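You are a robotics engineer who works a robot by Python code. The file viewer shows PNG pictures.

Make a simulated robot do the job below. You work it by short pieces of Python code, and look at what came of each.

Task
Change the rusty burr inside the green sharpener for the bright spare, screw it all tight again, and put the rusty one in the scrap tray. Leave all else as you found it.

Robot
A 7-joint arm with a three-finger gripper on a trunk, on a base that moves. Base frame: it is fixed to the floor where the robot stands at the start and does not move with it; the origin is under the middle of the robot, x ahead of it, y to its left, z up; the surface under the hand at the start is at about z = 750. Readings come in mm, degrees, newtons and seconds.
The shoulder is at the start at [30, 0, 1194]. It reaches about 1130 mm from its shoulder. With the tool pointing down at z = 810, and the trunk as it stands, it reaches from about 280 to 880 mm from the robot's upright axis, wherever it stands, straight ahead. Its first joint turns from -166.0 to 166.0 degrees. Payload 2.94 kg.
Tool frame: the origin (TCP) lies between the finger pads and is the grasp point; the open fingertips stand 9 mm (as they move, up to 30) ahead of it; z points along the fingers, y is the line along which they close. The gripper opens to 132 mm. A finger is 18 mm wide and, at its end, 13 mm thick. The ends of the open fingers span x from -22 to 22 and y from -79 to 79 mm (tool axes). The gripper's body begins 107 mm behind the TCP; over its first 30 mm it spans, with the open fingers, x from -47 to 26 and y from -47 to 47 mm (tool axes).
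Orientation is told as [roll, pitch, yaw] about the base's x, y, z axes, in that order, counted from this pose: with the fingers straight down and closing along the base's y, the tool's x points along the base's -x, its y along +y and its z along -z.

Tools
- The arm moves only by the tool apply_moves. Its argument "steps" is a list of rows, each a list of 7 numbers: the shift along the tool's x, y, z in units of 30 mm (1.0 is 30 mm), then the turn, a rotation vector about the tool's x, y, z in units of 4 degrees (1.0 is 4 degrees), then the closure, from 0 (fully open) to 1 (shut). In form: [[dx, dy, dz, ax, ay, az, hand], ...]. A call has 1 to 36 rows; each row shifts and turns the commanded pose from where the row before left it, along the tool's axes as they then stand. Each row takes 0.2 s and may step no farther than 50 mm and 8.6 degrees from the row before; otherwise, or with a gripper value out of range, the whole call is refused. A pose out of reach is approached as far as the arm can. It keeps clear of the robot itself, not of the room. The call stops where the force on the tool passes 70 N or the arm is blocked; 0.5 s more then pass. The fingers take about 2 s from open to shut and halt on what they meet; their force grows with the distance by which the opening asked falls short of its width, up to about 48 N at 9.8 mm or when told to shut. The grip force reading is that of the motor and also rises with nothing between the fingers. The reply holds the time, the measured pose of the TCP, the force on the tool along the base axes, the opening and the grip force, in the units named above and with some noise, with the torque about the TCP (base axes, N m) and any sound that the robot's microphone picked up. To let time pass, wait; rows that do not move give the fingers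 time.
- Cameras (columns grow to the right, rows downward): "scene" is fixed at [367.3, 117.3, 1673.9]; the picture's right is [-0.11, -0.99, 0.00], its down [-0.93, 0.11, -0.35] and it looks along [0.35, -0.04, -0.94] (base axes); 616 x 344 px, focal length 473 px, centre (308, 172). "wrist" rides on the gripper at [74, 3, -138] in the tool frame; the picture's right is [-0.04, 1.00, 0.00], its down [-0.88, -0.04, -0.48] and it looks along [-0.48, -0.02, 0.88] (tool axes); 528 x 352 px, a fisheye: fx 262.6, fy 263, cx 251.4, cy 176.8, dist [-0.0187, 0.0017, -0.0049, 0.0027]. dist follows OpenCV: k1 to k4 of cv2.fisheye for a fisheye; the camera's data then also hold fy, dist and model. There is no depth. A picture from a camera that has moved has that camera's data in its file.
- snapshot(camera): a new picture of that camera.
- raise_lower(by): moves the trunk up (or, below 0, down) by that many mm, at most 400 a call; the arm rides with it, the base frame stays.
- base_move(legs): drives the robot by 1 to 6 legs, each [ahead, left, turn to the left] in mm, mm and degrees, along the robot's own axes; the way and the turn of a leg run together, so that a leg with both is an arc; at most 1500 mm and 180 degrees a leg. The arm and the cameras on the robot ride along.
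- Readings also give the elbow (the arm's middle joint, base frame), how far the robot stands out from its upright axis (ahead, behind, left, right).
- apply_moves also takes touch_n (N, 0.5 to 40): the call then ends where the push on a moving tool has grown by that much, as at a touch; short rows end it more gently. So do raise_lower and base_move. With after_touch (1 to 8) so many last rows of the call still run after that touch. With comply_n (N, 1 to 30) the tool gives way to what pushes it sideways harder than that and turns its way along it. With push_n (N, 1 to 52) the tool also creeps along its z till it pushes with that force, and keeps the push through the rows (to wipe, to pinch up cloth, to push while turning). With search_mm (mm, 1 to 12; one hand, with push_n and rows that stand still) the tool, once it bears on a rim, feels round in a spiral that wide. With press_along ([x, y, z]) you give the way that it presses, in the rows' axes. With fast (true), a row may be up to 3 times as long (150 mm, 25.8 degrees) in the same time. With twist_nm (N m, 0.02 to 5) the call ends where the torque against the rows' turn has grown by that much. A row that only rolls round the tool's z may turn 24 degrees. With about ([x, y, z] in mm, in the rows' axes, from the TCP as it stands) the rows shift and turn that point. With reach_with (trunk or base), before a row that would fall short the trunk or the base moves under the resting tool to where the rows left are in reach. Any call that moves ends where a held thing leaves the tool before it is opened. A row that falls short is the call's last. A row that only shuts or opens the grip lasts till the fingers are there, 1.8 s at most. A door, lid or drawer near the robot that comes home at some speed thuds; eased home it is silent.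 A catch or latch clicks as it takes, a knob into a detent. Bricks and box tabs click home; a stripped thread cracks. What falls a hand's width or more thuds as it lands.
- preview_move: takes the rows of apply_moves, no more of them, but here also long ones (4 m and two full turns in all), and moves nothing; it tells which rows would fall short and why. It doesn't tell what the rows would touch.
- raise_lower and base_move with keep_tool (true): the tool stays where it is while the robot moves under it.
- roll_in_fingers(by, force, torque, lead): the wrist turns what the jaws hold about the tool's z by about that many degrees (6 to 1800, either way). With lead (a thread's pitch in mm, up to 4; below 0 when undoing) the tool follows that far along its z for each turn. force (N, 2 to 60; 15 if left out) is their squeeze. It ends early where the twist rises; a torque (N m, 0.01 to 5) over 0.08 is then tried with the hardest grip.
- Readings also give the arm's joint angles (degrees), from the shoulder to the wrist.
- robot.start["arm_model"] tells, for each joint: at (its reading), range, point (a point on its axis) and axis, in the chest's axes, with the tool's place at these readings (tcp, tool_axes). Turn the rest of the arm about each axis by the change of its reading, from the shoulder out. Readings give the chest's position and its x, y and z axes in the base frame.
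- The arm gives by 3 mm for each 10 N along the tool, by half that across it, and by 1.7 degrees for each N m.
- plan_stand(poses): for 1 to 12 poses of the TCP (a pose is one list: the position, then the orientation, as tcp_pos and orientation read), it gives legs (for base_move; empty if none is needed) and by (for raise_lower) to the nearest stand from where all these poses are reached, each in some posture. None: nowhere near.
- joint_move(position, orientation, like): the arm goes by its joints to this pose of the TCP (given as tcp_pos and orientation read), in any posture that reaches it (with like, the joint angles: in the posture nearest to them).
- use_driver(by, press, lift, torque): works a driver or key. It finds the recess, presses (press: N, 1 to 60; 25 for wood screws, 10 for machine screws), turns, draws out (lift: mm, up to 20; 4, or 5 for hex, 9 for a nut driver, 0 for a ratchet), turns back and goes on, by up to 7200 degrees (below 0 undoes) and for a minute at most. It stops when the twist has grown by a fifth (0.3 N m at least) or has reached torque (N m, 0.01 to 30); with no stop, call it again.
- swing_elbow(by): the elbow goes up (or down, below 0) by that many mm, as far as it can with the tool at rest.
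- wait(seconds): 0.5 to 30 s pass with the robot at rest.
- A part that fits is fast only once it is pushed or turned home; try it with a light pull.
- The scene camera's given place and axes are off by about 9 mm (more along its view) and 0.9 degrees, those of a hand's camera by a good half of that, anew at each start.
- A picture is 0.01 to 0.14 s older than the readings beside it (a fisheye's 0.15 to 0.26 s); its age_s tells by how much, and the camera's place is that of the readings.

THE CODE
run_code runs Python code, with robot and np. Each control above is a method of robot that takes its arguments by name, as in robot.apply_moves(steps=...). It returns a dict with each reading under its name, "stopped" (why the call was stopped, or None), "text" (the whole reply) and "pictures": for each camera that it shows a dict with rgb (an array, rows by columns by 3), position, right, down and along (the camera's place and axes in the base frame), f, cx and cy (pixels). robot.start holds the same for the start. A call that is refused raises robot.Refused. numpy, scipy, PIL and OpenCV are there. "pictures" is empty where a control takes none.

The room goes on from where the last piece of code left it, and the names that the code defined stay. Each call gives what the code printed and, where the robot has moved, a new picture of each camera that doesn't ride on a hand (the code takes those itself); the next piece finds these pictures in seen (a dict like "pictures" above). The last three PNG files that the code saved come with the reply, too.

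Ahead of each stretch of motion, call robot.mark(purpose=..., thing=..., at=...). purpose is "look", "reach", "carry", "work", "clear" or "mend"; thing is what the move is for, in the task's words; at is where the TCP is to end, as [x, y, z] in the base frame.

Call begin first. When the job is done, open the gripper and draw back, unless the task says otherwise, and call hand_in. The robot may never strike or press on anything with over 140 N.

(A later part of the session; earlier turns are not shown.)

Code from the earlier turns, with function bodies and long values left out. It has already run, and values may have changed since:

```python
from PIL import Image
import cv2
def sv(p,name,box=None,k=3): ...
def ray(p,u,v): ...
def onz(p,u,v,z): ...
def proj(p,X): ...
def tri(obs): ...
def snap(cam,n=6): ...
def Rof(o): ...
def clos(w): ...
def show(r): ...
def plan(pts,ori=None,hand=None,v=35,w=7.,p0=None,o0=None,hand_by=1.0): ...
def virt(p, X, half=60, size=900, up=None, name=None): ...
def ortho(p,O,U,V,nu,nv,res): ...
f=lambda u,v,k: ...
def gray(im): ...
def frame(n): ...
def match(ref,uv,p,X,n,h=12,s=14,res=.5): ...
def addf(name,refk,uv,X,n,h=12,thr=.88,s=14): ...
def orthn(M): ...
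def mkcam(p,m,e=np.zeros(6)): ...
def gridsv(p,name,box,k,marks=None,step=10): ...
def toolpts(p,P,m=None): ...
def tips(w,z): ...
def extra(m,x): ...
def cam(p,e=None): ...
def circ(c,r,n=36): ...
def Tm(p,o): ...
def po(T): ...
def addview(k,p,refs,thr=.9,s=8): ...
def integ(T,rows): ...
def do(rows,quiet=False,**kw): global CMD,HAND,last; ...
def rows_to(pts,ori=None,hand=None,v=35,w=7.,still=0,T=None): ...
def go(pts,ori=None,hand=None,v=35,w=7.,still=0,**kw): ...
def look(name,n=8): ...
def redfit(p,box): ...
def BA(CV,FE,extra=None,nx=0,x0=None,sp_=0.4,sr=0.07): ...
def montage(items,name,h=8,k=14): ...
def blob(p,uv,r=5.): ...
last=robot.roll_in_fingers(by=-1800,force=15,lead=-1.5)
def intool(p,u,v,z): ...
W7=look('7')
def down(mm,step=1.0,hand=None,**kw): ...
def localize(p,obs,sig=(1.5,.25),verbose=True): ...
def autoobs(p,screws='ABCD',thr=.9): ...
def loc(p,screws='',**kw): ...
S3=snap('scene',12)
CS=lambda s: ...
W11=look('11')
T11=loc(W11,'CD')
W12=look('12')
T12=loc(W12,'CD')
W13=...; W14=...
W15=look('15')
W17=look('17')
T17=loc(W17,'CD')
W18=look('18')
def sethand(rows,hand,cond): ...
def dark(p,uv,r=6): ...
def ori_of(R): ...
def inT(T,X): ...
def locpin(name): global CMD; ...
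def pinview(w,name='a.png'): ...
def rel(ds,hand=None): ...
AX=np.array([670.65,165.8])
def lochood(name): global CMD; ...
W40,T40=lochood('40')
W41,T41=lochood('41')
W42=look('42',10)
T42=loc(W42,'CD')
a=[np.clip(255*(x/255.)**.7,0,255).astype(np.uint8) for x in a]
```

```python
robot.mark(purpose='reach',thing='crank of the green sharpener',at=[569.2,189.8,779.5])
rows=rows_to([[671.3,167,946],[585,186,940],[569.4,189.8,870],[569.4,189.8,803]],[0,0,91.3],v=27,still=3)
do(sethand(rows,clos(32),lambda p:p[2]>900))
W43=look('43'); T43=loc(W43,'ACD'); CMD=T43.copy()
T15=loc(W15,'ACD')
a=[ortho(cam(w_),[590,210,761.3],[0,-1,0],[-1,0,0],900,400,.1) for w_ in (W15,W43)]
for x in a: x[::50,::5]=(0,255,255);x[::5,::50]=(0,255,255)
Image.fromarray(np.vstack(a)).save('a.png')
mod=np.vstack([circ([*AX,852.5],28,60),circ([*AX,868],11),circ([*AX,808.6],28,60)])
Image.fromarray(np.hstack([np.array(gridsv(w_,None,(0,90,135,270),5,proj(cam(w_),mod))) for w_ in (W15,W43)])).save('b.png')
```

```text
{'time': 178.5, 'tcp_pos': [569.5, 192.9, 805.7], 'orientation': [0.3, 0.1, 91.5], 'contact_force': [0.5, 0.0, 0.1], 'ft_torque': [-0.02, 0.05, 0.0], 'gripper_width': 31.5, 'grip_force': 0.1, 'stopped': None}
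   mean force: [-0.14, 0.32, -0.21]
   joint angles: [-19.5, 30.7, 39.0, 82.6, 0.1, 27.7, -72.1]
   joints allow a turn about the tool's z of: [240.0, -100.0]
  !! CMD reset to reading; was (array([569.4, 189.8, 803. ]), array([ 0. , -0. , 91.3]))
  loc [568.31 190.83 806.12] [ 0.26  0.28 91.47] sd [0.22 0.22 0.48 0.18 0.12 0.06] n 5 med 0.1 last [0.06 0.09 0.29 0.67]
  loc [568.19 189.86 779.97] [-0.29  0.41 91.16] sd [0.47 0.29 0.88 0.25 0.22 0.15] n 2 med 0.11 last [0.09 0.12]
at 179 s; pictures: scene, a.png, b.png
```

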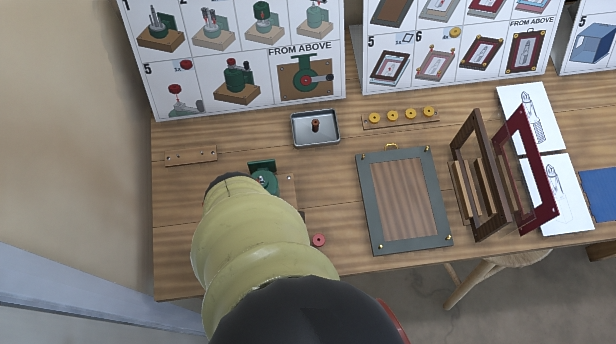

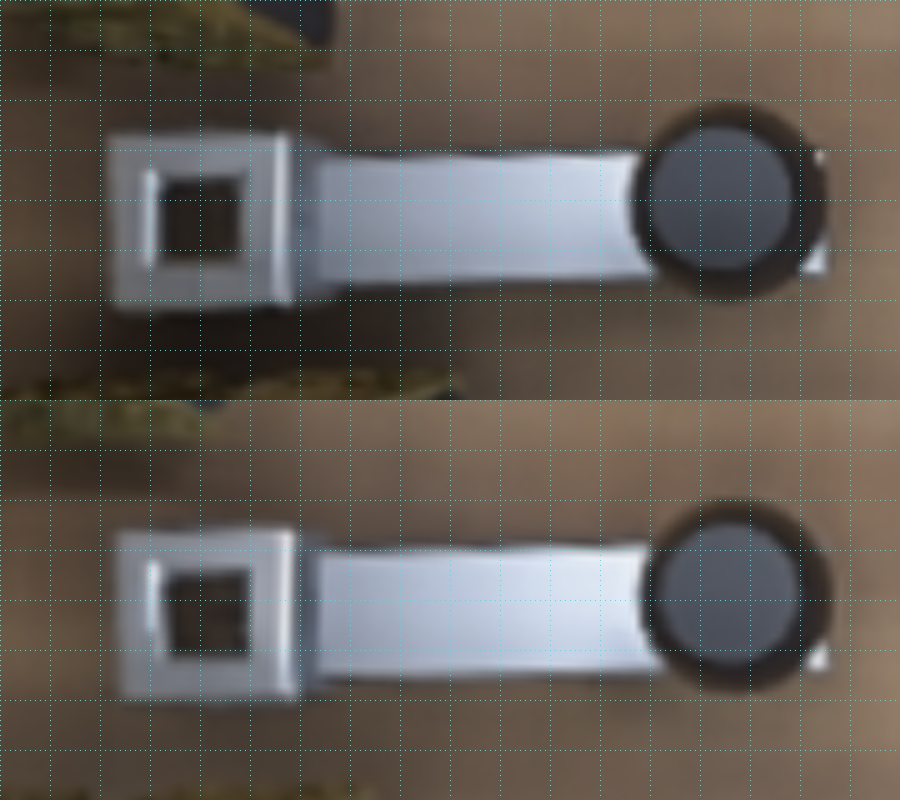

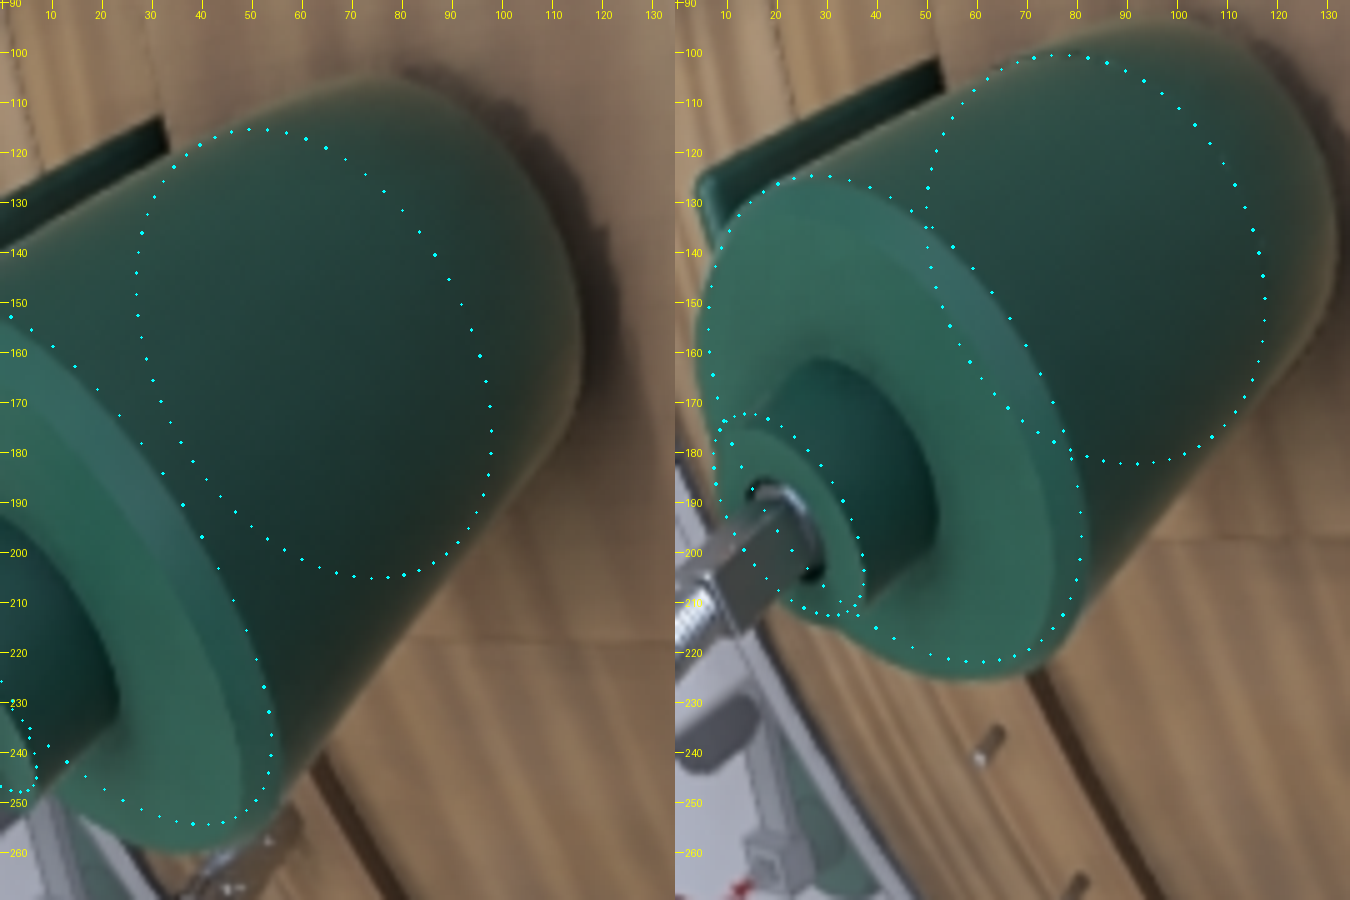

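```python
go([568.4,189.2,780.3],[0,0.1,91.3],v=8,still=3,touch_n=6)
W44=look('44'); T44=loc(W44,'ACD'); CMD=T44.copy()
def shift(pa,pb,box,s=6):
    a=gray(pa['rgb'])[box[1]:box[3],box[0]:box[2]]; b=gray(pb['rgb'])[box[1]-s:box[3]+s,box[0]-s:box[2]+s]
    a=cv2.resize(a,None,fx=8,fy=8,interpolation=cv2.INTER_CUBIC);b=cv2.resize(b,None,fx=8,fy=8,interpolation=cv2.INTER_CUBIC)
    c=cv2.matchTemplate(b,a,cv2.TM_CCOEFF_NORMED);j,i=np.unravel_index(c.argmax(),c.shape);return np.array([i/8-s,j/8-s]),float(c.max())
print('hub',shift(W15,W44,(230,145,259,173)),'knob',shift(W15,W44,(220,58,256,96)))
Image.fromarray(np.hstack([np.array(gridsv(w_,None,(205,50,285,190),7)) for w_ in (W15,W44)])).save('a.png')
```

```text
{'time': 180.4, 'tcp_pos': [569.7, 189.7, 780.0], 'orientation': [-0.1, 0.1, 90.9], 'contact_force': [-1.0, 2.0, 2.5], 'ft_torque': [0.08, 0.05, 0.04], 'gripper_width': 31.5, 'grip_force': 0.2, 'stopped': None}
   mean force: [-0.09, 0.38, 1.93]
   joint angles: [-19.4, 33.4, 39.7, 81.1, -0.2, 25.5, -71.4]
   joints allow a turn about the tool's z of: [240.0, -100.0]
   read-cmd [ 1.3  0.5 -0.3]
  loc [567.55 189.16 781.56] [-0.17  0.13 91.01] sd [0.47 0.3  0.9  0.25 0.22 0.16] n 2 med 0.22 last [0.18 0.26]
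hub (array([0.25, 0.5 ]), 0.9673159718513489) knob (array([-0.25,  0.75]), 0.9920909404754639)
at 180 s; pictures: scene, a.png
```

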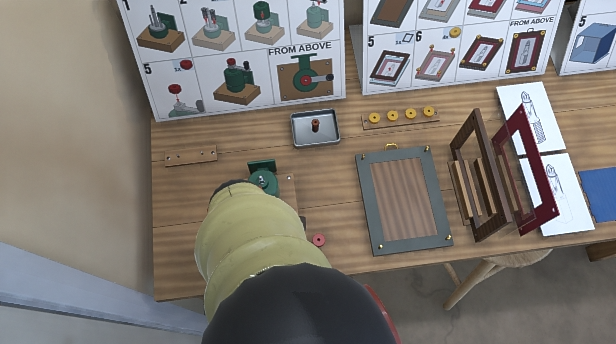

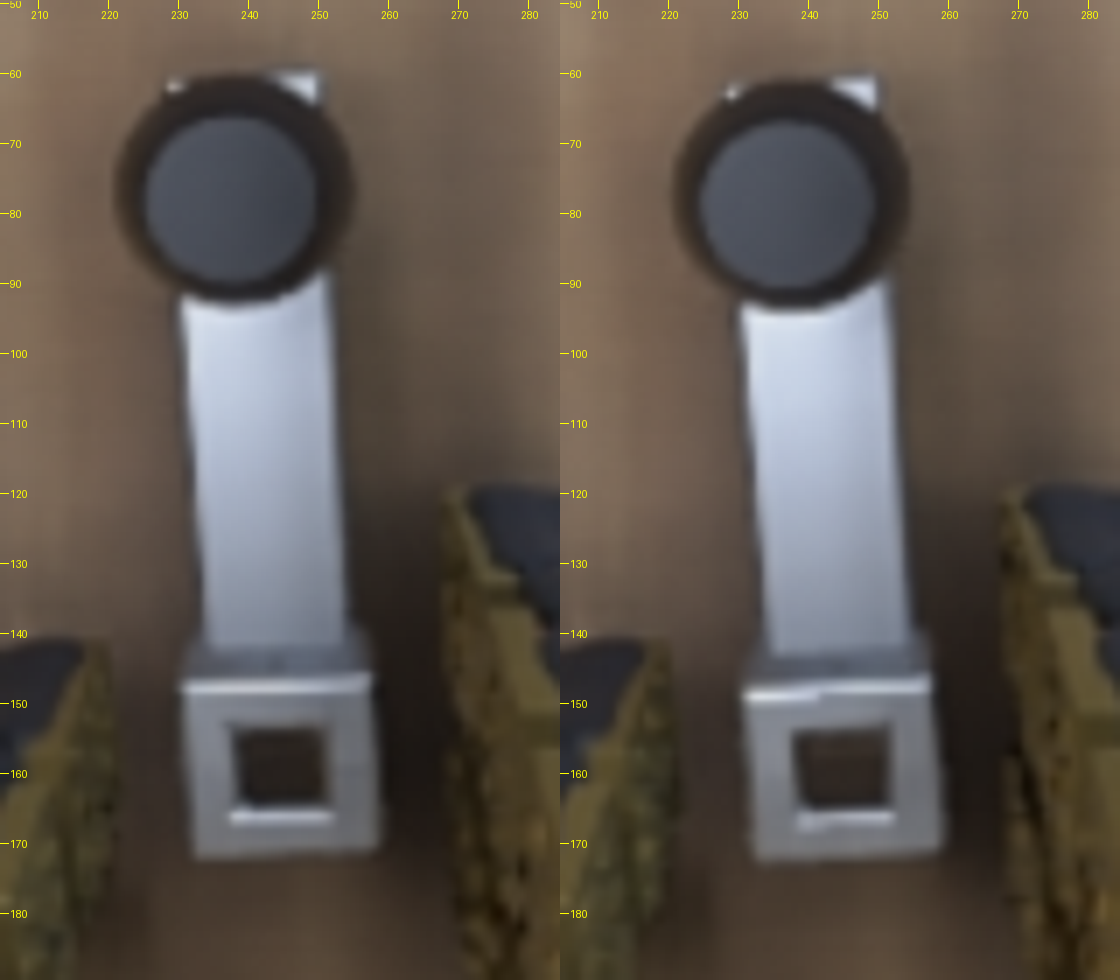

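```python
CMD[:3,3]=[568.4,189.2,779.5]
do(rel([[0,0,1.2]])+[[0,0,0,0,0,0,1.0]]*3)
W45=look('45'); print('hub',shift(W14,W45,(232,145,257,173)),'knob',shift(W14,W45,(220,58,256,96)))
robot.mark(purpose='carry',thing='crank: back onto the square shaft',at=[670.8,165.3,899.5])
if 16<last['gripper_width']<20:
    go([[568.4,189.2,880],[590,185,948],[670.8,165.4,948],[670.8,165.4,927]],[0,-0.1,91.4],v=26,still=3)
W46=look('46',10); T46=loc(W46,'CD'); CMD=T46.copy()
print('hub',shift(W13,W46,(232,145,257,173)),'knob',shift(W13,W46,(222,60,254,94)))
print('axis in T11',inT(T11,[*AX,880.3]),'T12',inT(T12,[*AX,880.3]),intool(W13,244.6,160.0,18.7))
Image.fromarray(np.hstack([np.array(gridsv(w_,None,(215,50,275,180),8)) for w_ in (W12,W13,W46)])).save('a.png')
```

```text
{'time': 182.1, 'tcp_pos': [569.5, 189.4, 780.1], 'orientation': [0.0, 0.2, 90.8], 'contact_force': [-0.1, 0.0, -0.1], 'ft_torque': [0.01, -0.01, -0.02], 'gripper_width': 18.0, 'grip_force': 47.8, 'stopped': None}
   mean force: [-0.26, -0.04, 0.22]
   joint angles: [-19.4, 33.3, 39.7, 81.2, -0.3, 25.6, -71.3]
   joints allow a turn about the tool's z of: [240.0, -100.0]
   read-cmd [ 1.1  0.2 -0.6]
hub (array([-0.12,  1.  ]), 0.9611583352088928) knob (array([-0.5 ,  1.38]), 0.9786570072174072)
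{'time': 185.2, 'tcp_pos': [673.0, 166.8, 927.3], 'orientation': [0.3, 0.0, 91.5], 'contact_force': [0.8, 0.4, -0.6], 'ft_torque': [0.03, 0.01, -0.01], 'gripper_width': 18.0, 'grip_force': 47.9, 'stopped': None}
   mean force: [-0.13, 0.37, -0.57]
   joint angles: [-14.4, 31.7, 28.9, 73.4, 0.1, 45.9, -77.1]
   joints allow a turn about the tool's z of: [250.0, -90.0]
   read-cmd [2.2 1.4 0.3]
  loc [672.39 164.86 927.03] [ 0.03 -0.11 91.46] sd [0.27 0.26 0.54 0.06 0.12 0.04] n 50 med 0.09 last [0.32 0.09 0.5  0.06]
hub (array([-0.25,  1.  ]), 0.9620828628540039) knob (array([-0.5 ,  1.38]), 0.9701927304267883)
axis in T11 [-0.77  0.21 18.2 ] T12 [-0.78  0.15 18.74] [-0.94  0.21 18.7 ]
at 185 s; pictures: scene, a.png
```

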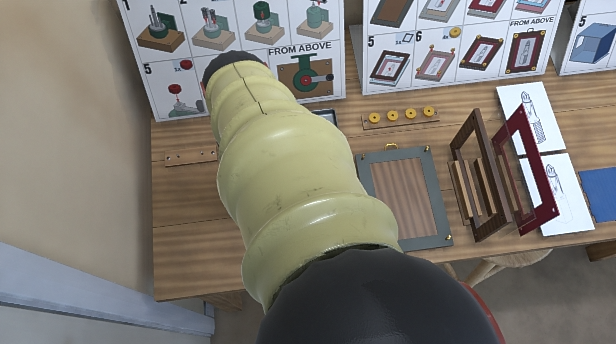

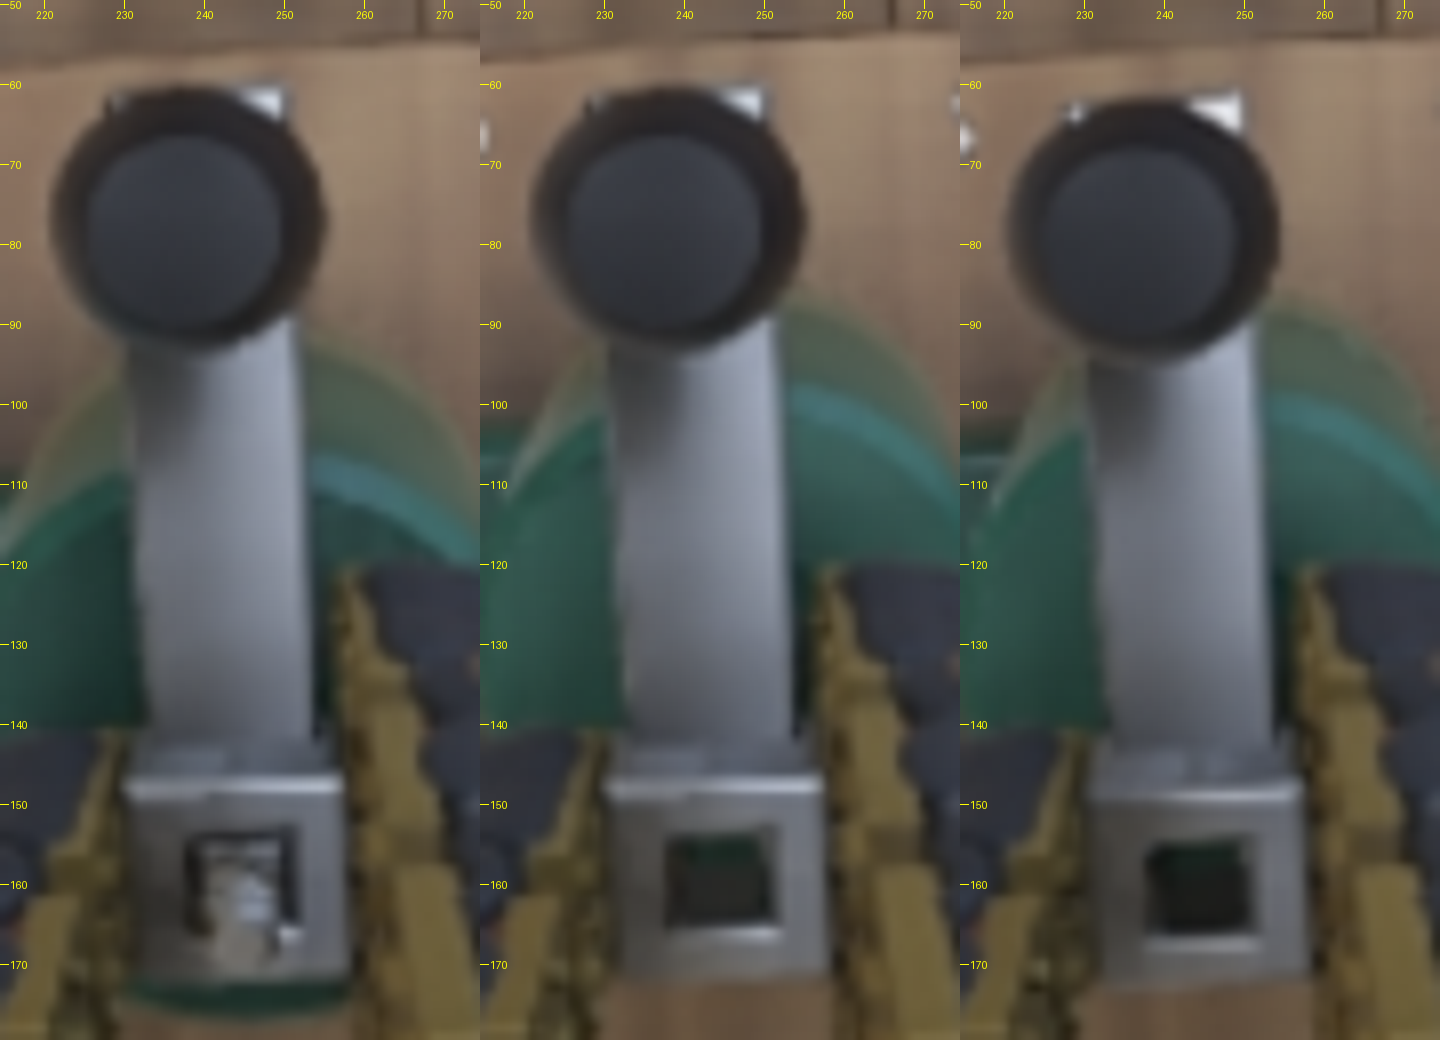

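```python
HUB=np.array([-1.4,0.05,31.])
def lochub(name):
    global CMD
    w=look(name,10); T=loc(w,'CD'); CMD=T.copy(); print('  hub bottom',T[:3,3]+T[:3,:3]@HUB-[*AX,0]); return w,T
do(rel([[-0.9,-0.25,-1],[-0.7,-0.2,-1.5]]+[[0,0,-1.5]]*8+[[0,0,0]]*3),touch_n=5)
W47,T47=lochub('47'); gridsv(W47,'a.png',(215,120,275,180),11);
```

```text
{'time': 188.0, 'tcp_pos': [669.9, 165.4, 912.7], 'orientation': [0.3, 0.0, 91.5], 'contact_force': [0.9, -0.4, -0.3], 'ft_torque': [0.04, 0.0, 0.0], 'gripper_width': 18.0, 'grip_force': 47.5, 'stopped': None}
   mean force: [-0.24, -0.07, -0.89]
   joint angles: [-14.4, 32.5, 29.6, 73.4, 0.1, 44.5, -77.1]
   joints allow a turn about the tool's z of: [250.0, -90.0]
   read-cmd [-0.89  0.99  0.17]
  loc [670.48 164.34 911.89] [ 0.12 -0.13 91.48] sd [0.25 0.27 0.57 0.06 0.12 0.05] n 45 med 0.09 last [0.17 0.06 0.84 0.13]
  hub bottom [ -0.32   0.01 880.89]
at 188 s; pictures: scene, a.png
```

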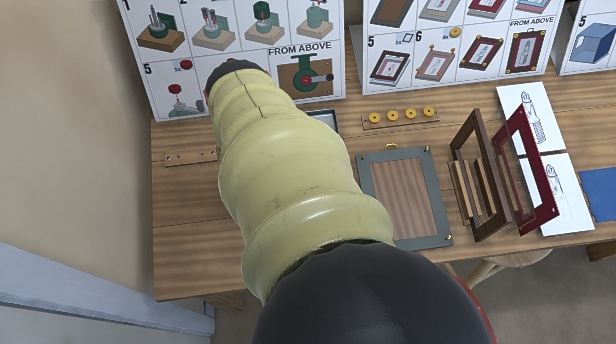

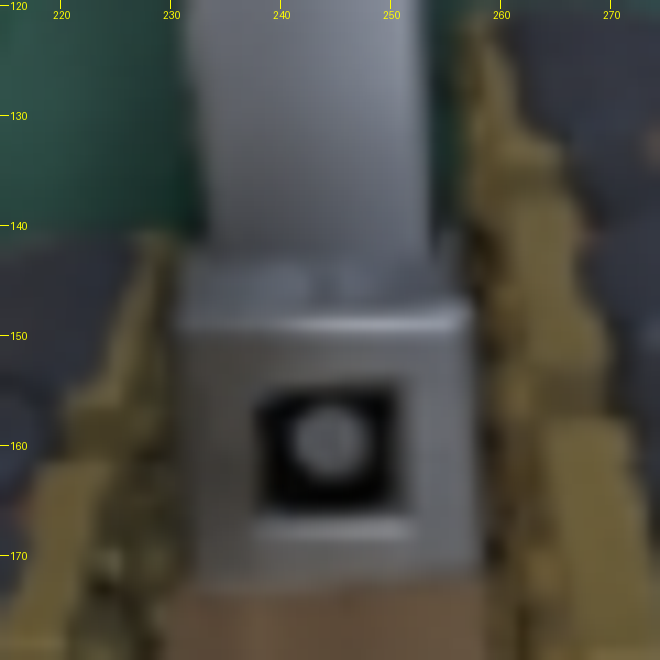

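```python
do(rel([[0.1,0,-1]]+[[0,0,-1]]*3+[[0,0,-1.5]]*4+[[0,0,-1]]*9),touch_n=8)
W48,T48=lochub('48')
Image.fromarray(np.hstack([np.array(gridsv(w_,None,(215,110,275,185),11)) for w_ in (W12,W48)])).save('a.png')
```

```text
{'time': 191.6, 'tcp_pos': [671.2, 166.5, 898.9], 'orientation': [0.3, 0.1, 91.5], 'contact_force': [-0.8, 0.0, 0.8], 'ft_torque': [0.03, 0.02, -0.03], 'gripper_width': 18.0, 'grip_force': 47.6, 'stopped': "stopped in row 15: the force on the tool changed by as much as was asked; the commanded pose now lies on the row's line, as far along as the tool got"}
   joint angles: [-14.4, 33.5, 29.9, 73.0, 0.1, 43.6, -77.1]
   joints allow a turn about the tool's z of: [250.0, -90.0]
   stopped in row 15: the force on the tool changed by as much as was asked; the commanded pose now lies on the row's line, as far along as the tool got
  !! CMD reset to reading; was (array([670.58, 164.34, 892.89]), array([ 0.12, -0.13, 91.48]))
  loc [670.87 164.31 899.42] [ 0.21 -0.08 91.49] sd [0.25 0.25 0.59 0.07 0.12 0.05] n 40 med 0.1 last [0.24 0.09 0.76 0.1 ]
  hub bottom [  0.02  -0.05 868.42]
at 192 s; pictures: scene, a.png
```

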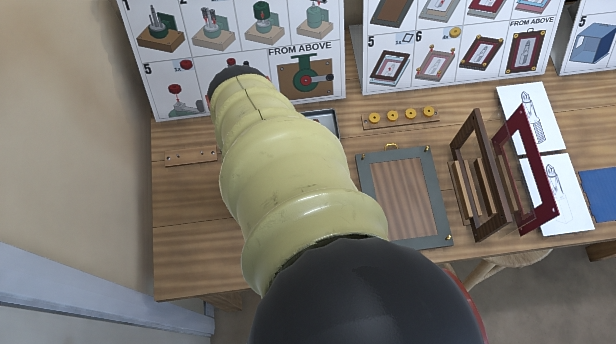

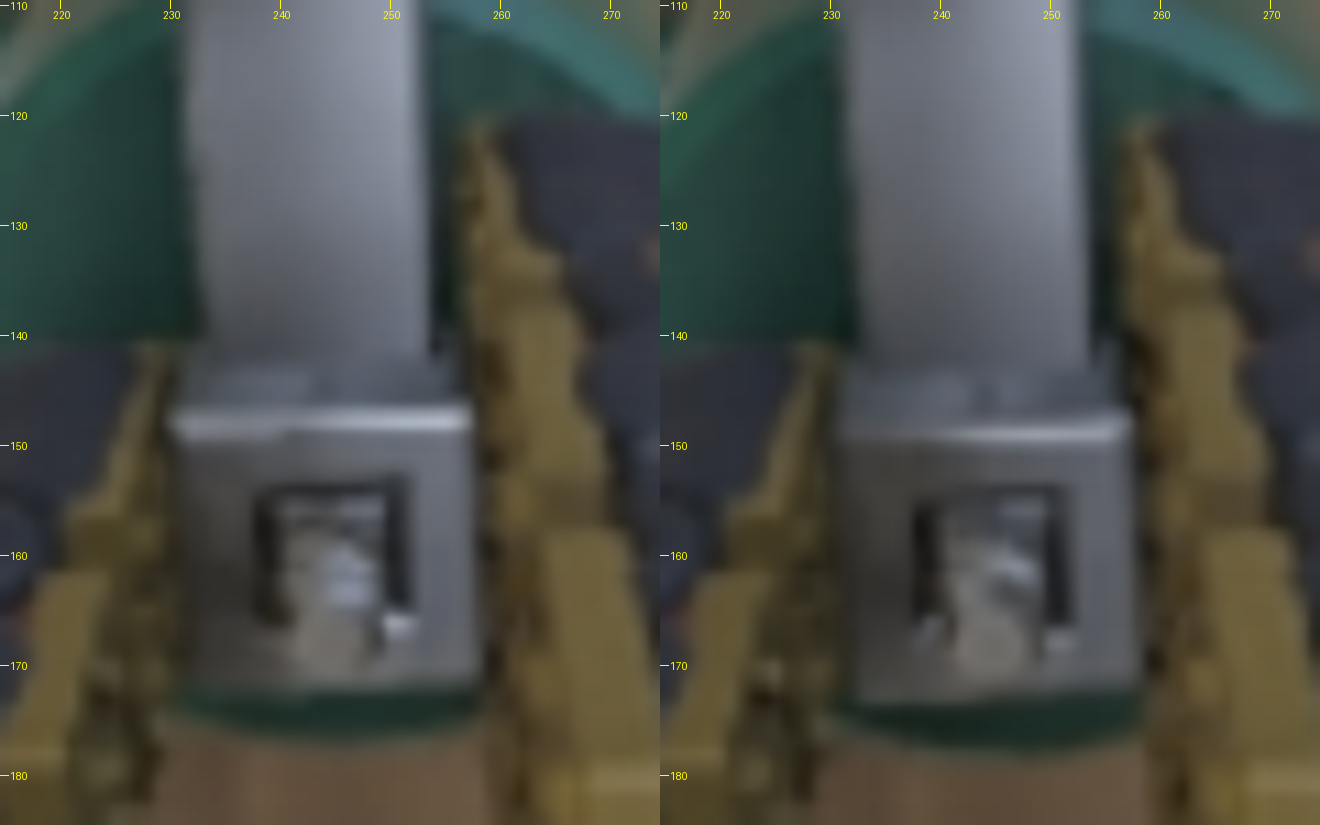

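```python
robot.mark(purpose='clear',thing='crank',at=[670.8,164.4,945])
do([[0,0,0,0,0,0,clos(40)]]*3)
W49=look('49'); T49=loc(W49,'CD'); CMD=T49.copy()
robot.mark(purpose='reach',thing='red nut',at=[576.8,69.3,785.3])
go([[670.8,164.4,955],[590,80,940],[576.8,69.3,870],[576.8,69.3,812]],[0,0,91.4],v=27,still=3)
W50=look('50'); T50=loc(W50,'AD'); CMD=T50.copy()
h=dark(W50,proj(cam(W50),[576.6,69.3,766])[0],7); NUT=onz(cam(W50),*h,766); print(h,NUT)
S7=snap('scene',12)
Image.fromarray(np.hstack([np.array(gridsv(s_,None,(240,155,300,215),12)) for s_ in (S3,S7)])).save('a.png')
Image.fromarray(np.hstack([np.array(gridsv(w_,None,(205,50,285,190),6)) for w_ in (W11,W49,W50)])).save('b.png')
```

```text
{'time': 192.9, 'tcp_pos': [669.5, 165.7, 899.4], 'orientation': [0.4, 0.0, 91.3], 'contact_force': [0.3, 0.4, -0.3], 'ft_torque': [-0.02, -0.01, 0.04], 'gripper_width': 40.4, 'grip_force': 0.0, 'stopped': None}
   mean force: [-0.04, -0.06, 0.08]
   joint angles: [-14.5, 33.4, 29.9, 73.1, 0.0, 43.6, -77.0]
   joints allow a turn about the tool's z of: [250.0, -90.0]
   read-cmd [-1.37  1.39 -0.02]
  loc [670.   164.33 899.5 ] [ 0.17 -0.1  91.51] sd [0.26 0.24 0.57 0.06 0.12 0.05] n 40 med 0.13 last [0.2  0.14 0.53 0.18]
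{'time': 196.2, 'tcp_pos': [577.9, 71.4, 812.1], 'orientation': [0.4, -0.1, 91.5], 'contact_force': [-0.1, -0.4, 0.4], 'ft_torque': [0.01, 0.0, -0.01], 'gripper_width': 40.4, 'grip_force': 0.1, 'stopped': None}
   mean force: [0.19, 0.15, -0.46]
   joint angles: [-7.3, 28.0, 40.3, 85.5, 0.1, 26.2, -84.2]
   joints allow a turn about the tool's z of: [250.0, -80.0]
   read-cmd [1.1 2.1 0.1]
  loc [577.76  70.04 811.71] [ 0.14  0.11 91.47] sd [0.33 0.48 0.61 0.14 0.09 0.06] n 14 med 0.29 last [0.29 0.1  0.22 0.32]
[247.19 142.21] [576.02  69.18 766.  ]
at 196 s; pictures: scene, a.png, b.png
```

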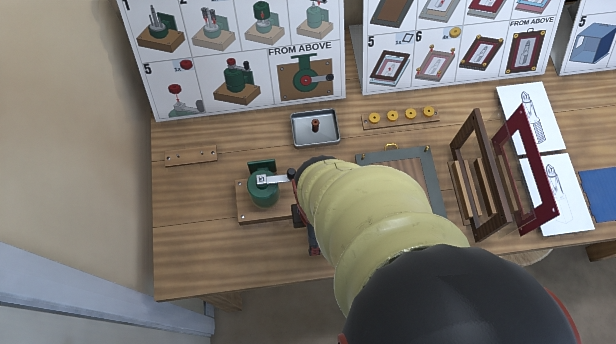

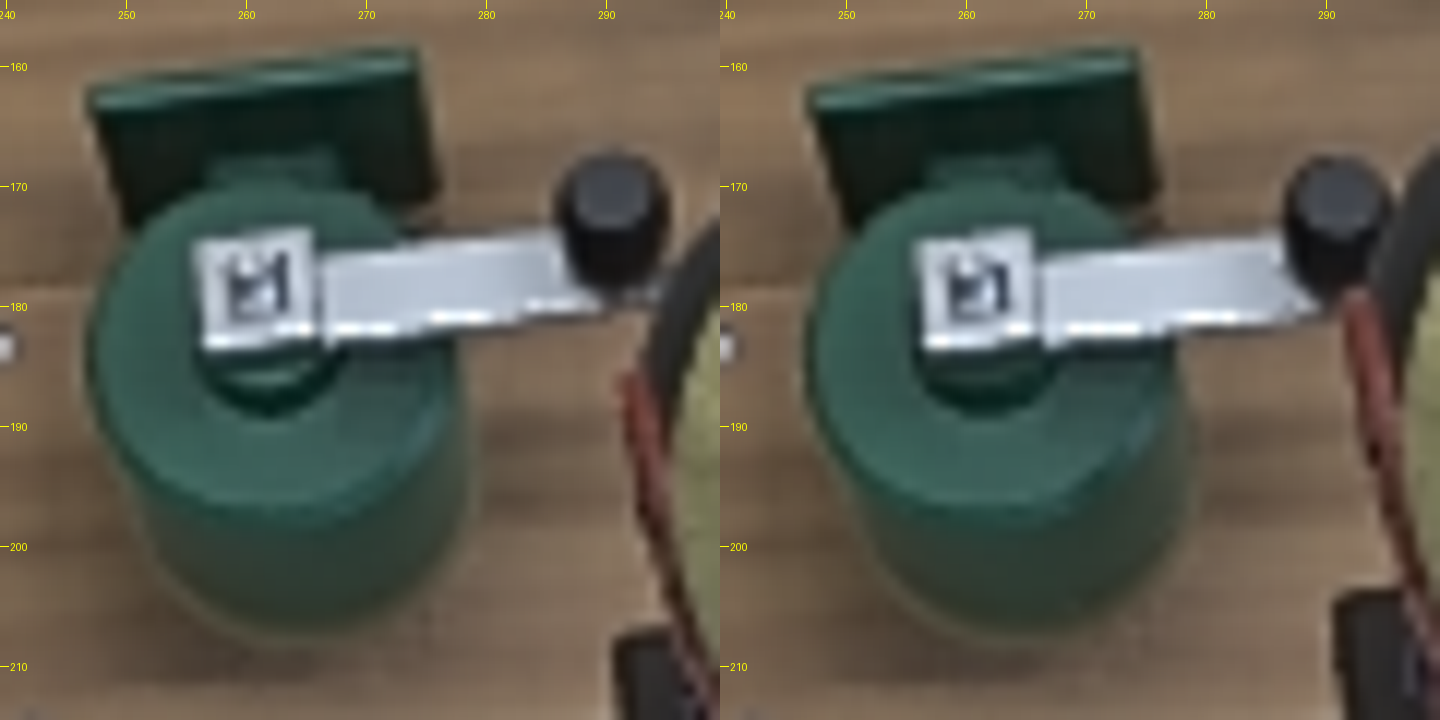

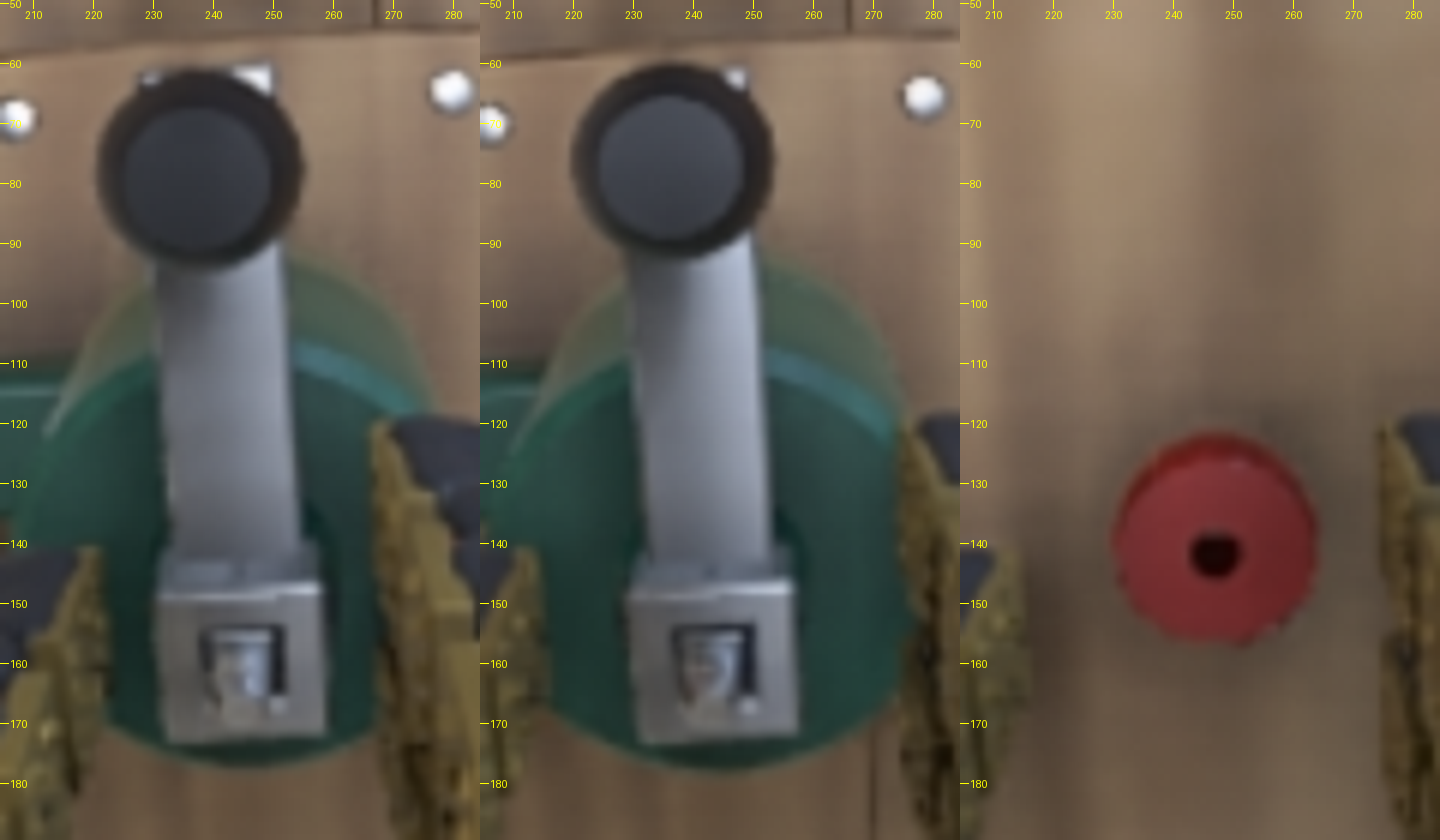

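```python
go([576.1,69.2,785.3],[0,0,91.4],v=8,still=3)
W51=look('51'); T51=loc(W51,'AD'); CMD=T51.copy()
h=dark(W51,(244.4,158),7); print(h,intool(W51,*h,T51[2,3]-766),dark(W7,(244.4,158),7))
gridsv(W51,'a.png',(205,120,285,190),9);
```

```text
{'time': 197.9, 'tcp_pos': [575.9, 70.0, 785.6], 'orientation': [-0.1, -0.3, 91.4], 'contact_force': [0.4, 0.6, 0.3], 'ft_torque': [0.01, -0.01, -0.01], 'gripper_width': 40.4, 'grip_force': 0.0, 'stopped': None}
   mean force: [-0.05, 0.07, -0.34]
   joint angles: [-7.0, 30.2, 41.4, 84.4, 0.9, 23.4, -85.2]
   joints allow a turn about the tool's z of: [250.0, -80.0]
   read-cmd [-0.2  0.8  0.3]
  loc [575.73  68.41 785.59] [-0.37 -0.05 91.46] sd [0.33 0.45 0.52 0.14 0.09 0.06] n 10 med 0.2 last [0.12 0.08 0.2  0.09]
[244.22 158.83] [-0.51 -0.03 19.59] [244.6  157.91]
at 198 s; pictures: scene, a.png
```

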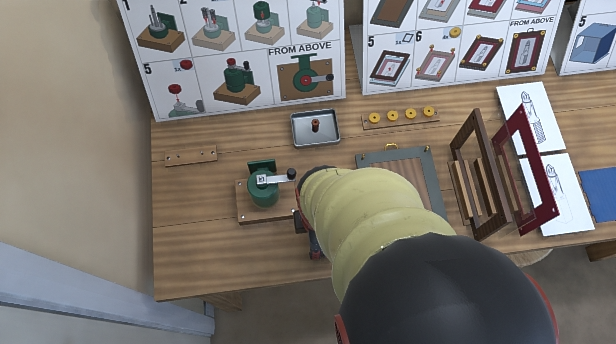

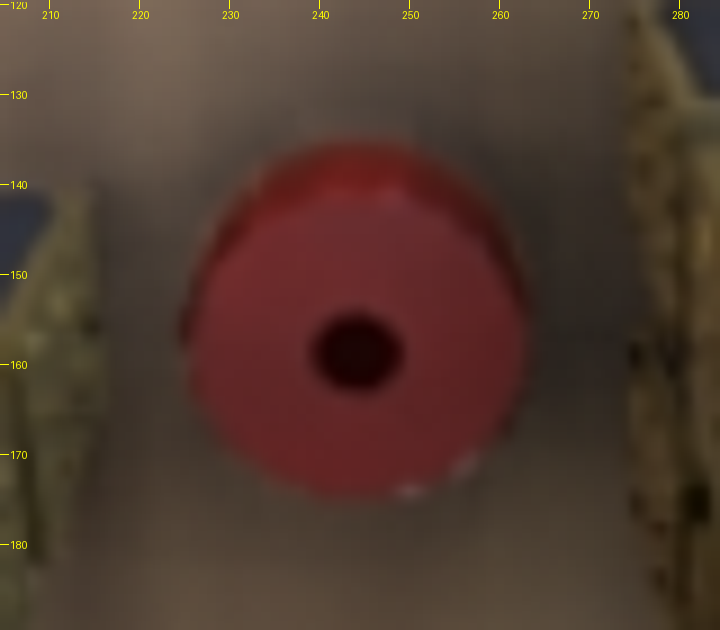

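```python
do([[-0.4/30,0,0,0,0,0,1.0]]+[[0,0,0,0,0,0,1.0]]*6)
W52=look('52'); h=dark(W52,(244.4,158),7); print(h,intool(W52,*h,19.6))
robot.mark(purpose='carry',thing='red nut: back onto the stud',at=[670.7,165.8,924])
CMD[:3,:3]=Rof([-0.25,-0.25,91.45])
if 23<last['gripper_width']<27:
    go([[576,69,880],[600,90,958],[670.5,165.8,958],[670.5,165.8,932]],[0,0,91.4],v=26,still=3)
def locnut(name,scr='CD'):
    global CMD
    w=look(name,10); T=loc(w,scr); CMD=T.copy(); h=dark(w,(244.4,158),7); n=intool(w,*h,19.6)
    print('  nut in tool',h,n,'bottom',T[:3,3]+T[:3,:3]@(n+[0,0,17])-[*AX,0]); return w,T
W53,T53=locnut('53')
Image.fromarray(np.hstack([np.array(gridsv(w_,None,(205,110,285,190),9)) for w_ in (W52,W53)])).save('a.png')
```

```text
{'time': 200.3, 'tcp_pos': [575.7, 69.9, 785.9], 'orientation': [0.0, -0.3, 91.4], 'contact_force': [-0.3, 0.1, -0.3], 'ft_torque': [-0.03, 0.0, 0.02], 'gripper_width': 24.5, 'grip_force': 47.8, 'stopped': None}
   mean force: [0.1, 0.06, -0.11]
   joint angles: [-7.1, 30.2, 41.4, 84.5, 0.8, 23.5, -85.1]
   joints allow a turn about the tool's z of: [250.0, -80.0]
   read-cmd [-0.02  1.09  0.31]
[244.59 158.63] [-0.38  0.22 19.6 ]
{'time': 203.9, 'tcp_pos': [670.4, 167.7, 932.2], 'orientation': [0.2, 0.0, 91.3], 'contact_force': [0.1, -0.9, 0.0], 'ft_torque': [-0.02, 0.01, 0.02], 'gripper_width': 24.5, 'grip_force': 47.8, 'stopped': None}
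   mean force: [-0.24, 0.4, -0.12]
   joint angles: [-14.6, 31.0, 29.1, 73.9, 0.2, 45.8, -77.0]
   joints allow a turn about the tool's z of: [240.0, -90.0]
   read-cmd [-0.1  1.9  0.2]
  loc [670.17 165.93 932.3 ] [-0.06 -0.24 91.48] sd [0.27 0.27 0.52 0.06 0.11 0.05] n 53 med 0.09 last [0.34 0.06 0.54 0.03]
  nut in tool [244.41 158.58] [-0.34  0.1  19.6 ] bottom [ -0.56   0.62 895.7 ]
at 204 s; pictures: scene, a.png
```

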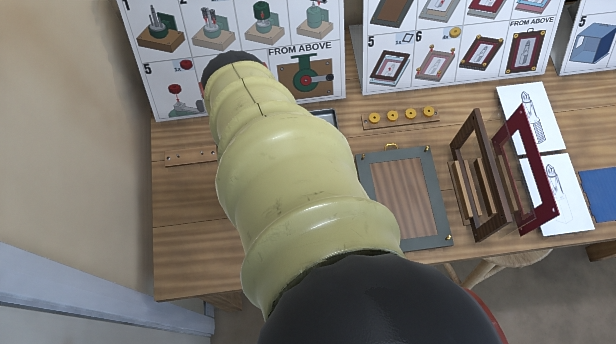

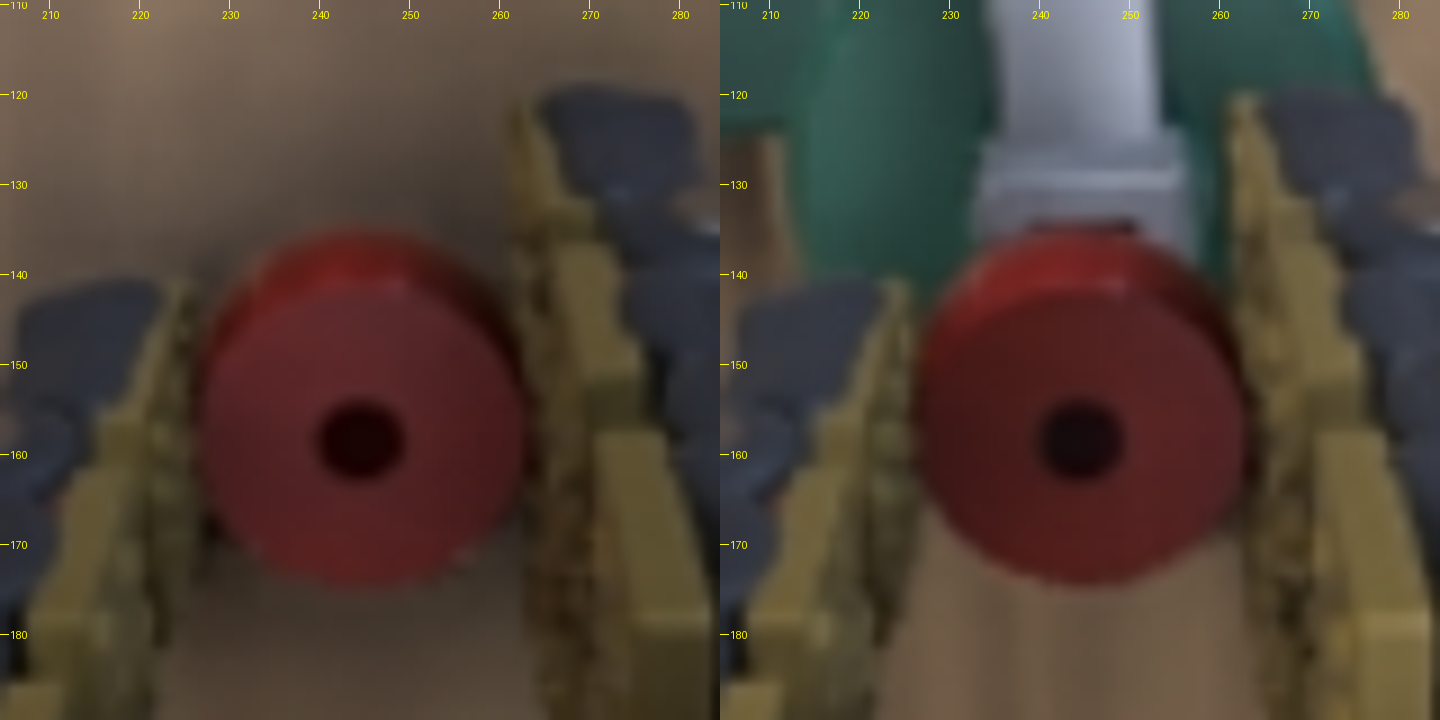

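```python
do(rel([[0.6,-0.45,-1]]+[[0,0,-1]]*3+[[0,0,-0.8]]*14),touch_n=4)
W54,T54=locnut('54'); gridsv(W54,'a.png',(205,110,285,190),9);
```

```text
{'time': 205.6, 'tcp_pos': [671.6, 166.0, 928.3], 'orientation': [0.2, 0.0, 91.3], 'contact_force': [-0.8, -1.2, 0.3], 'ft_torque': [0.01, -0.04, -0.03], 'gripper_width': 24.5, 'grip_force': 48.2, 'stopped': "stopped in row 6: the force on the tool changed by as much as was asked; the commanded pose now lies on the row's line, as far along as the tool got"}
   joint angles: [-14.5, 31.3, 29.1, 73.7, 0.2, 45.7, -77.1]
   joints allow a turn about the tool's z of: [250.0, -90.0]
   stopped in row 6: the force on the tool changed by as much as was asked; the commanded pose now lies on the row's line, as far along as the tool got
  !! CMD reset to reading; was (array([670.77, 165.48, 917.1 ]), array([-0.06, -0.24, 91.48]))
  loc [671.36 165.18 928.6 ] [ 0.   -0.18 91.47] sd [0.27 0.27 0.52 0.06 0.11 0.05] n 51 med 0.08 last [0.31 0.06 0.6  0.11]
  nut in tool [244.4 158.6] [-0.35  0.1  19.6 ] bottom [  0.6   -0.15 892.  ]
at 206 s; pictures: scene, a.png
```

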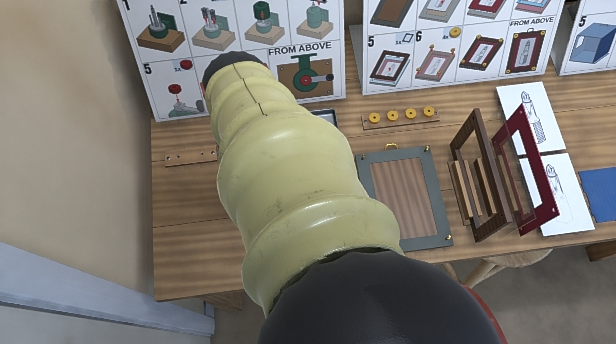

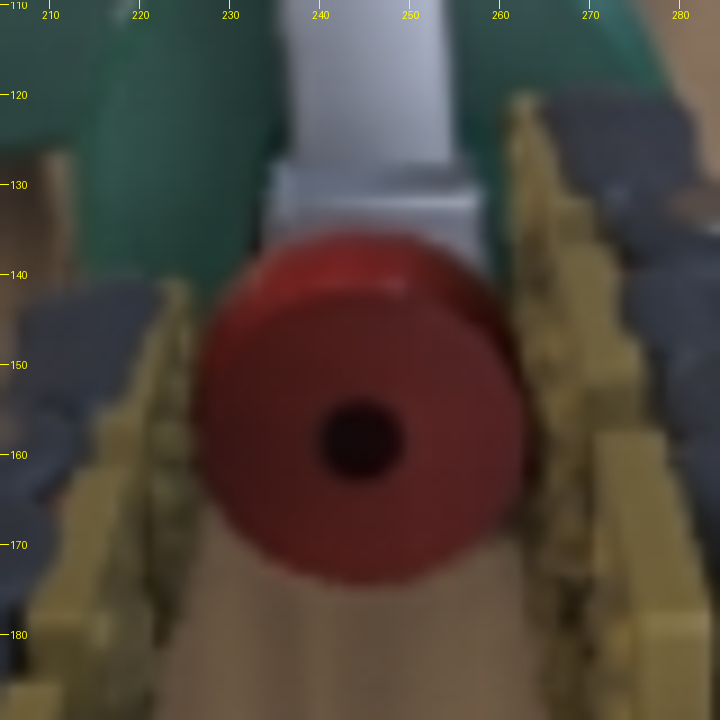

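```python
robot.mark(purpose='work',thing='red nut: screw on and tighten',at=[670.7,165.8,917])
rows=rel([[-0.5,0.2,0],[0,0,0],[0,0,0]])+[[0,0,0,0,0,a/4,1.0] for a in [5,10]+[14]*14+[10,5]]+[[0,0,0,0,0,0,1.0]]*3
do(rows,push_n=5,twist_nm=0.3)
W55,T55=locnut('55','AB'); gridsv(W55,'a.png',(205,110,285,190),9); sv(W55,'b.png',None,2)
```

```text
{'time': 210.6, 'tcp_pos': [671.6, 168.0, 923.4], 'orientation': [-0.3, -0.1, -134.8], 'contact_force': [-1.8, 2.2, 6.9], 'ft_torque': [-0.04, 0.03, 0.0], 'gripper_width': 24.5, 'grip_force': 47.8, 'stopped': None}
   mean force: [-1.6, 1.7, 4.3]
   joint angles: [-14.4, 31.9, 29.2, 73.4, 0.4, 45.4, 149.0]
   joints allow a turn about the tool's z of: [20.0, -320.0]
  !! CMD reset to reading; was (array([670.86, 165.38, 928.6 ]), array([  -0.13,    0.12, -134.54]))
  loc [671.91 166.6  923.72] [  -0.41   -0.16 -134.89] sd [0.35 0.2  0.43 0.05 0.09 0.03] n 31 med 0.14 last [0.14 0.02 0.39 0.17]
  nut in tool [244.66 158.17] [-0.06  0.29 19.6 ] bottom [  1.17   0.67 887.12]
at 211 s; pictures: scene, a.png, b.png
```

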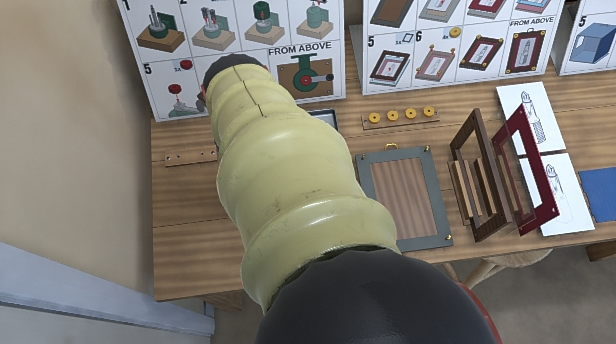

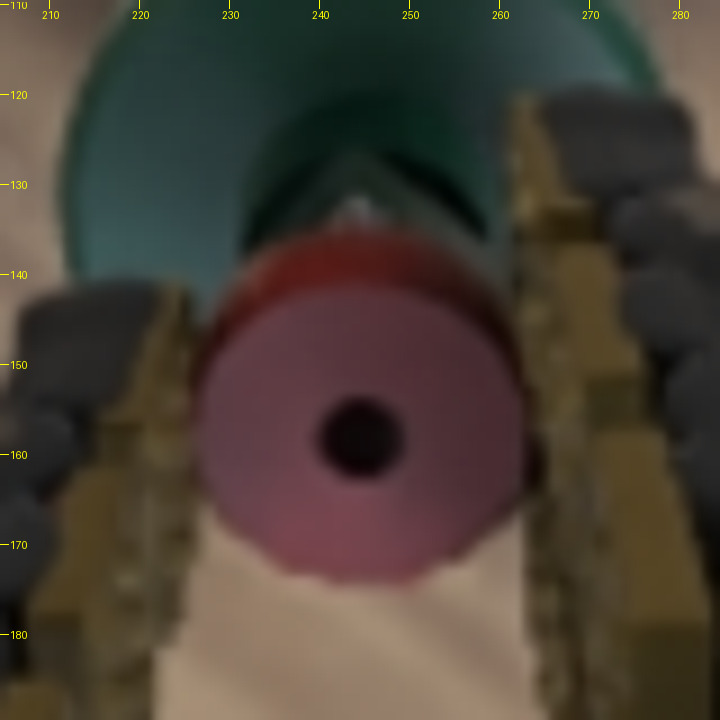

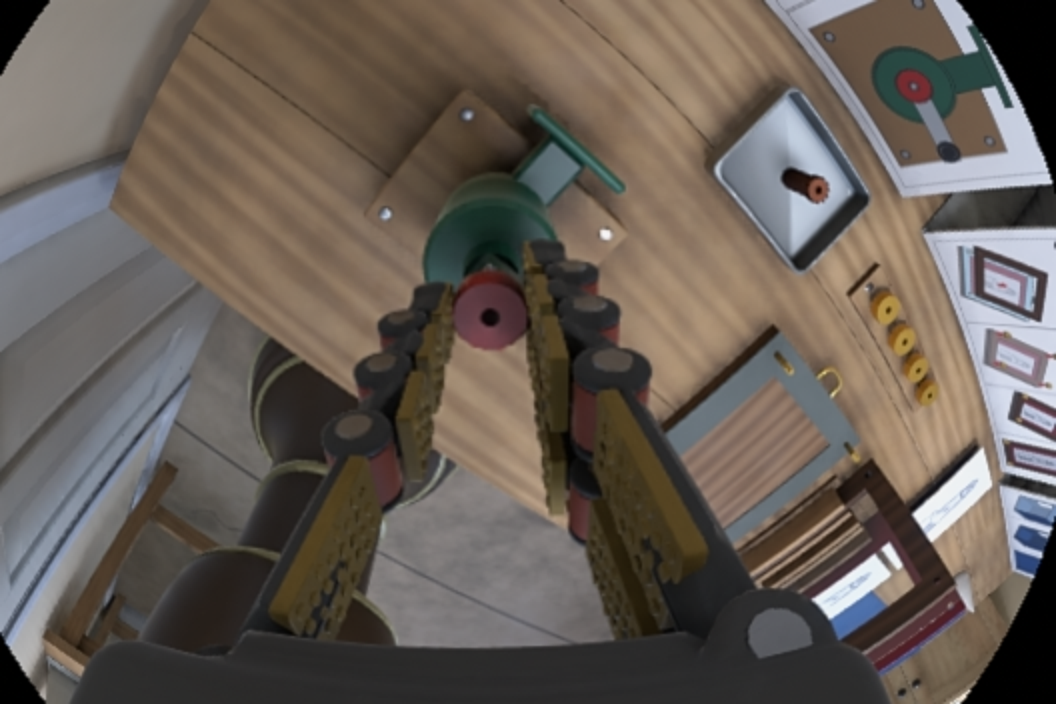

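```python
last=robot.roll_in_fingers(by=1800,force=15,torque=0.4,lead=1.5); show(last)
CMD=Tm(last['tcp_pos'],last['orientation']); HAND=clos(last['gripper_width'])
W56=look('56',10); T56=loc(W56,''); 
gridsv(W56,'a.png',(205,110,285,190),9); sv(W56,'b.png',None,2)
```

```text
{'time': 280.5, 'tcp_pos': [671.0, 166.9, 917.6], 'orientation': [0.2, 0.1, 129.3], 'contact_force': [0.1, 0.3, 0.2], 'ft_torque': [0.01, -0.01, 0.03], 'gripper_width': 37.2, 'grip_force': 0.1, 'stopped': 'the twist at the wrist rose to the torque asked for'}
   mean force: [-0.13, -0.23, 0.17]
   joint angles: [-14.7, 32.0, 29.4, 73.6, -0.4, 44.7, -114.3]
   fingers rolled: 1293.0
   strokes: 11
   stopped: the twist at the wrist rose to the torque asked for
  loc [671.36 165.53 918.02] [  0.08   0.24 129.17] sd [0.71 0.62 0.77 0.12 0.17 0.13] n 21 med 0.18 last [1.21 0.26 0.2  0.02]
at 281 s; pictures: scene, a.png, b.png
```

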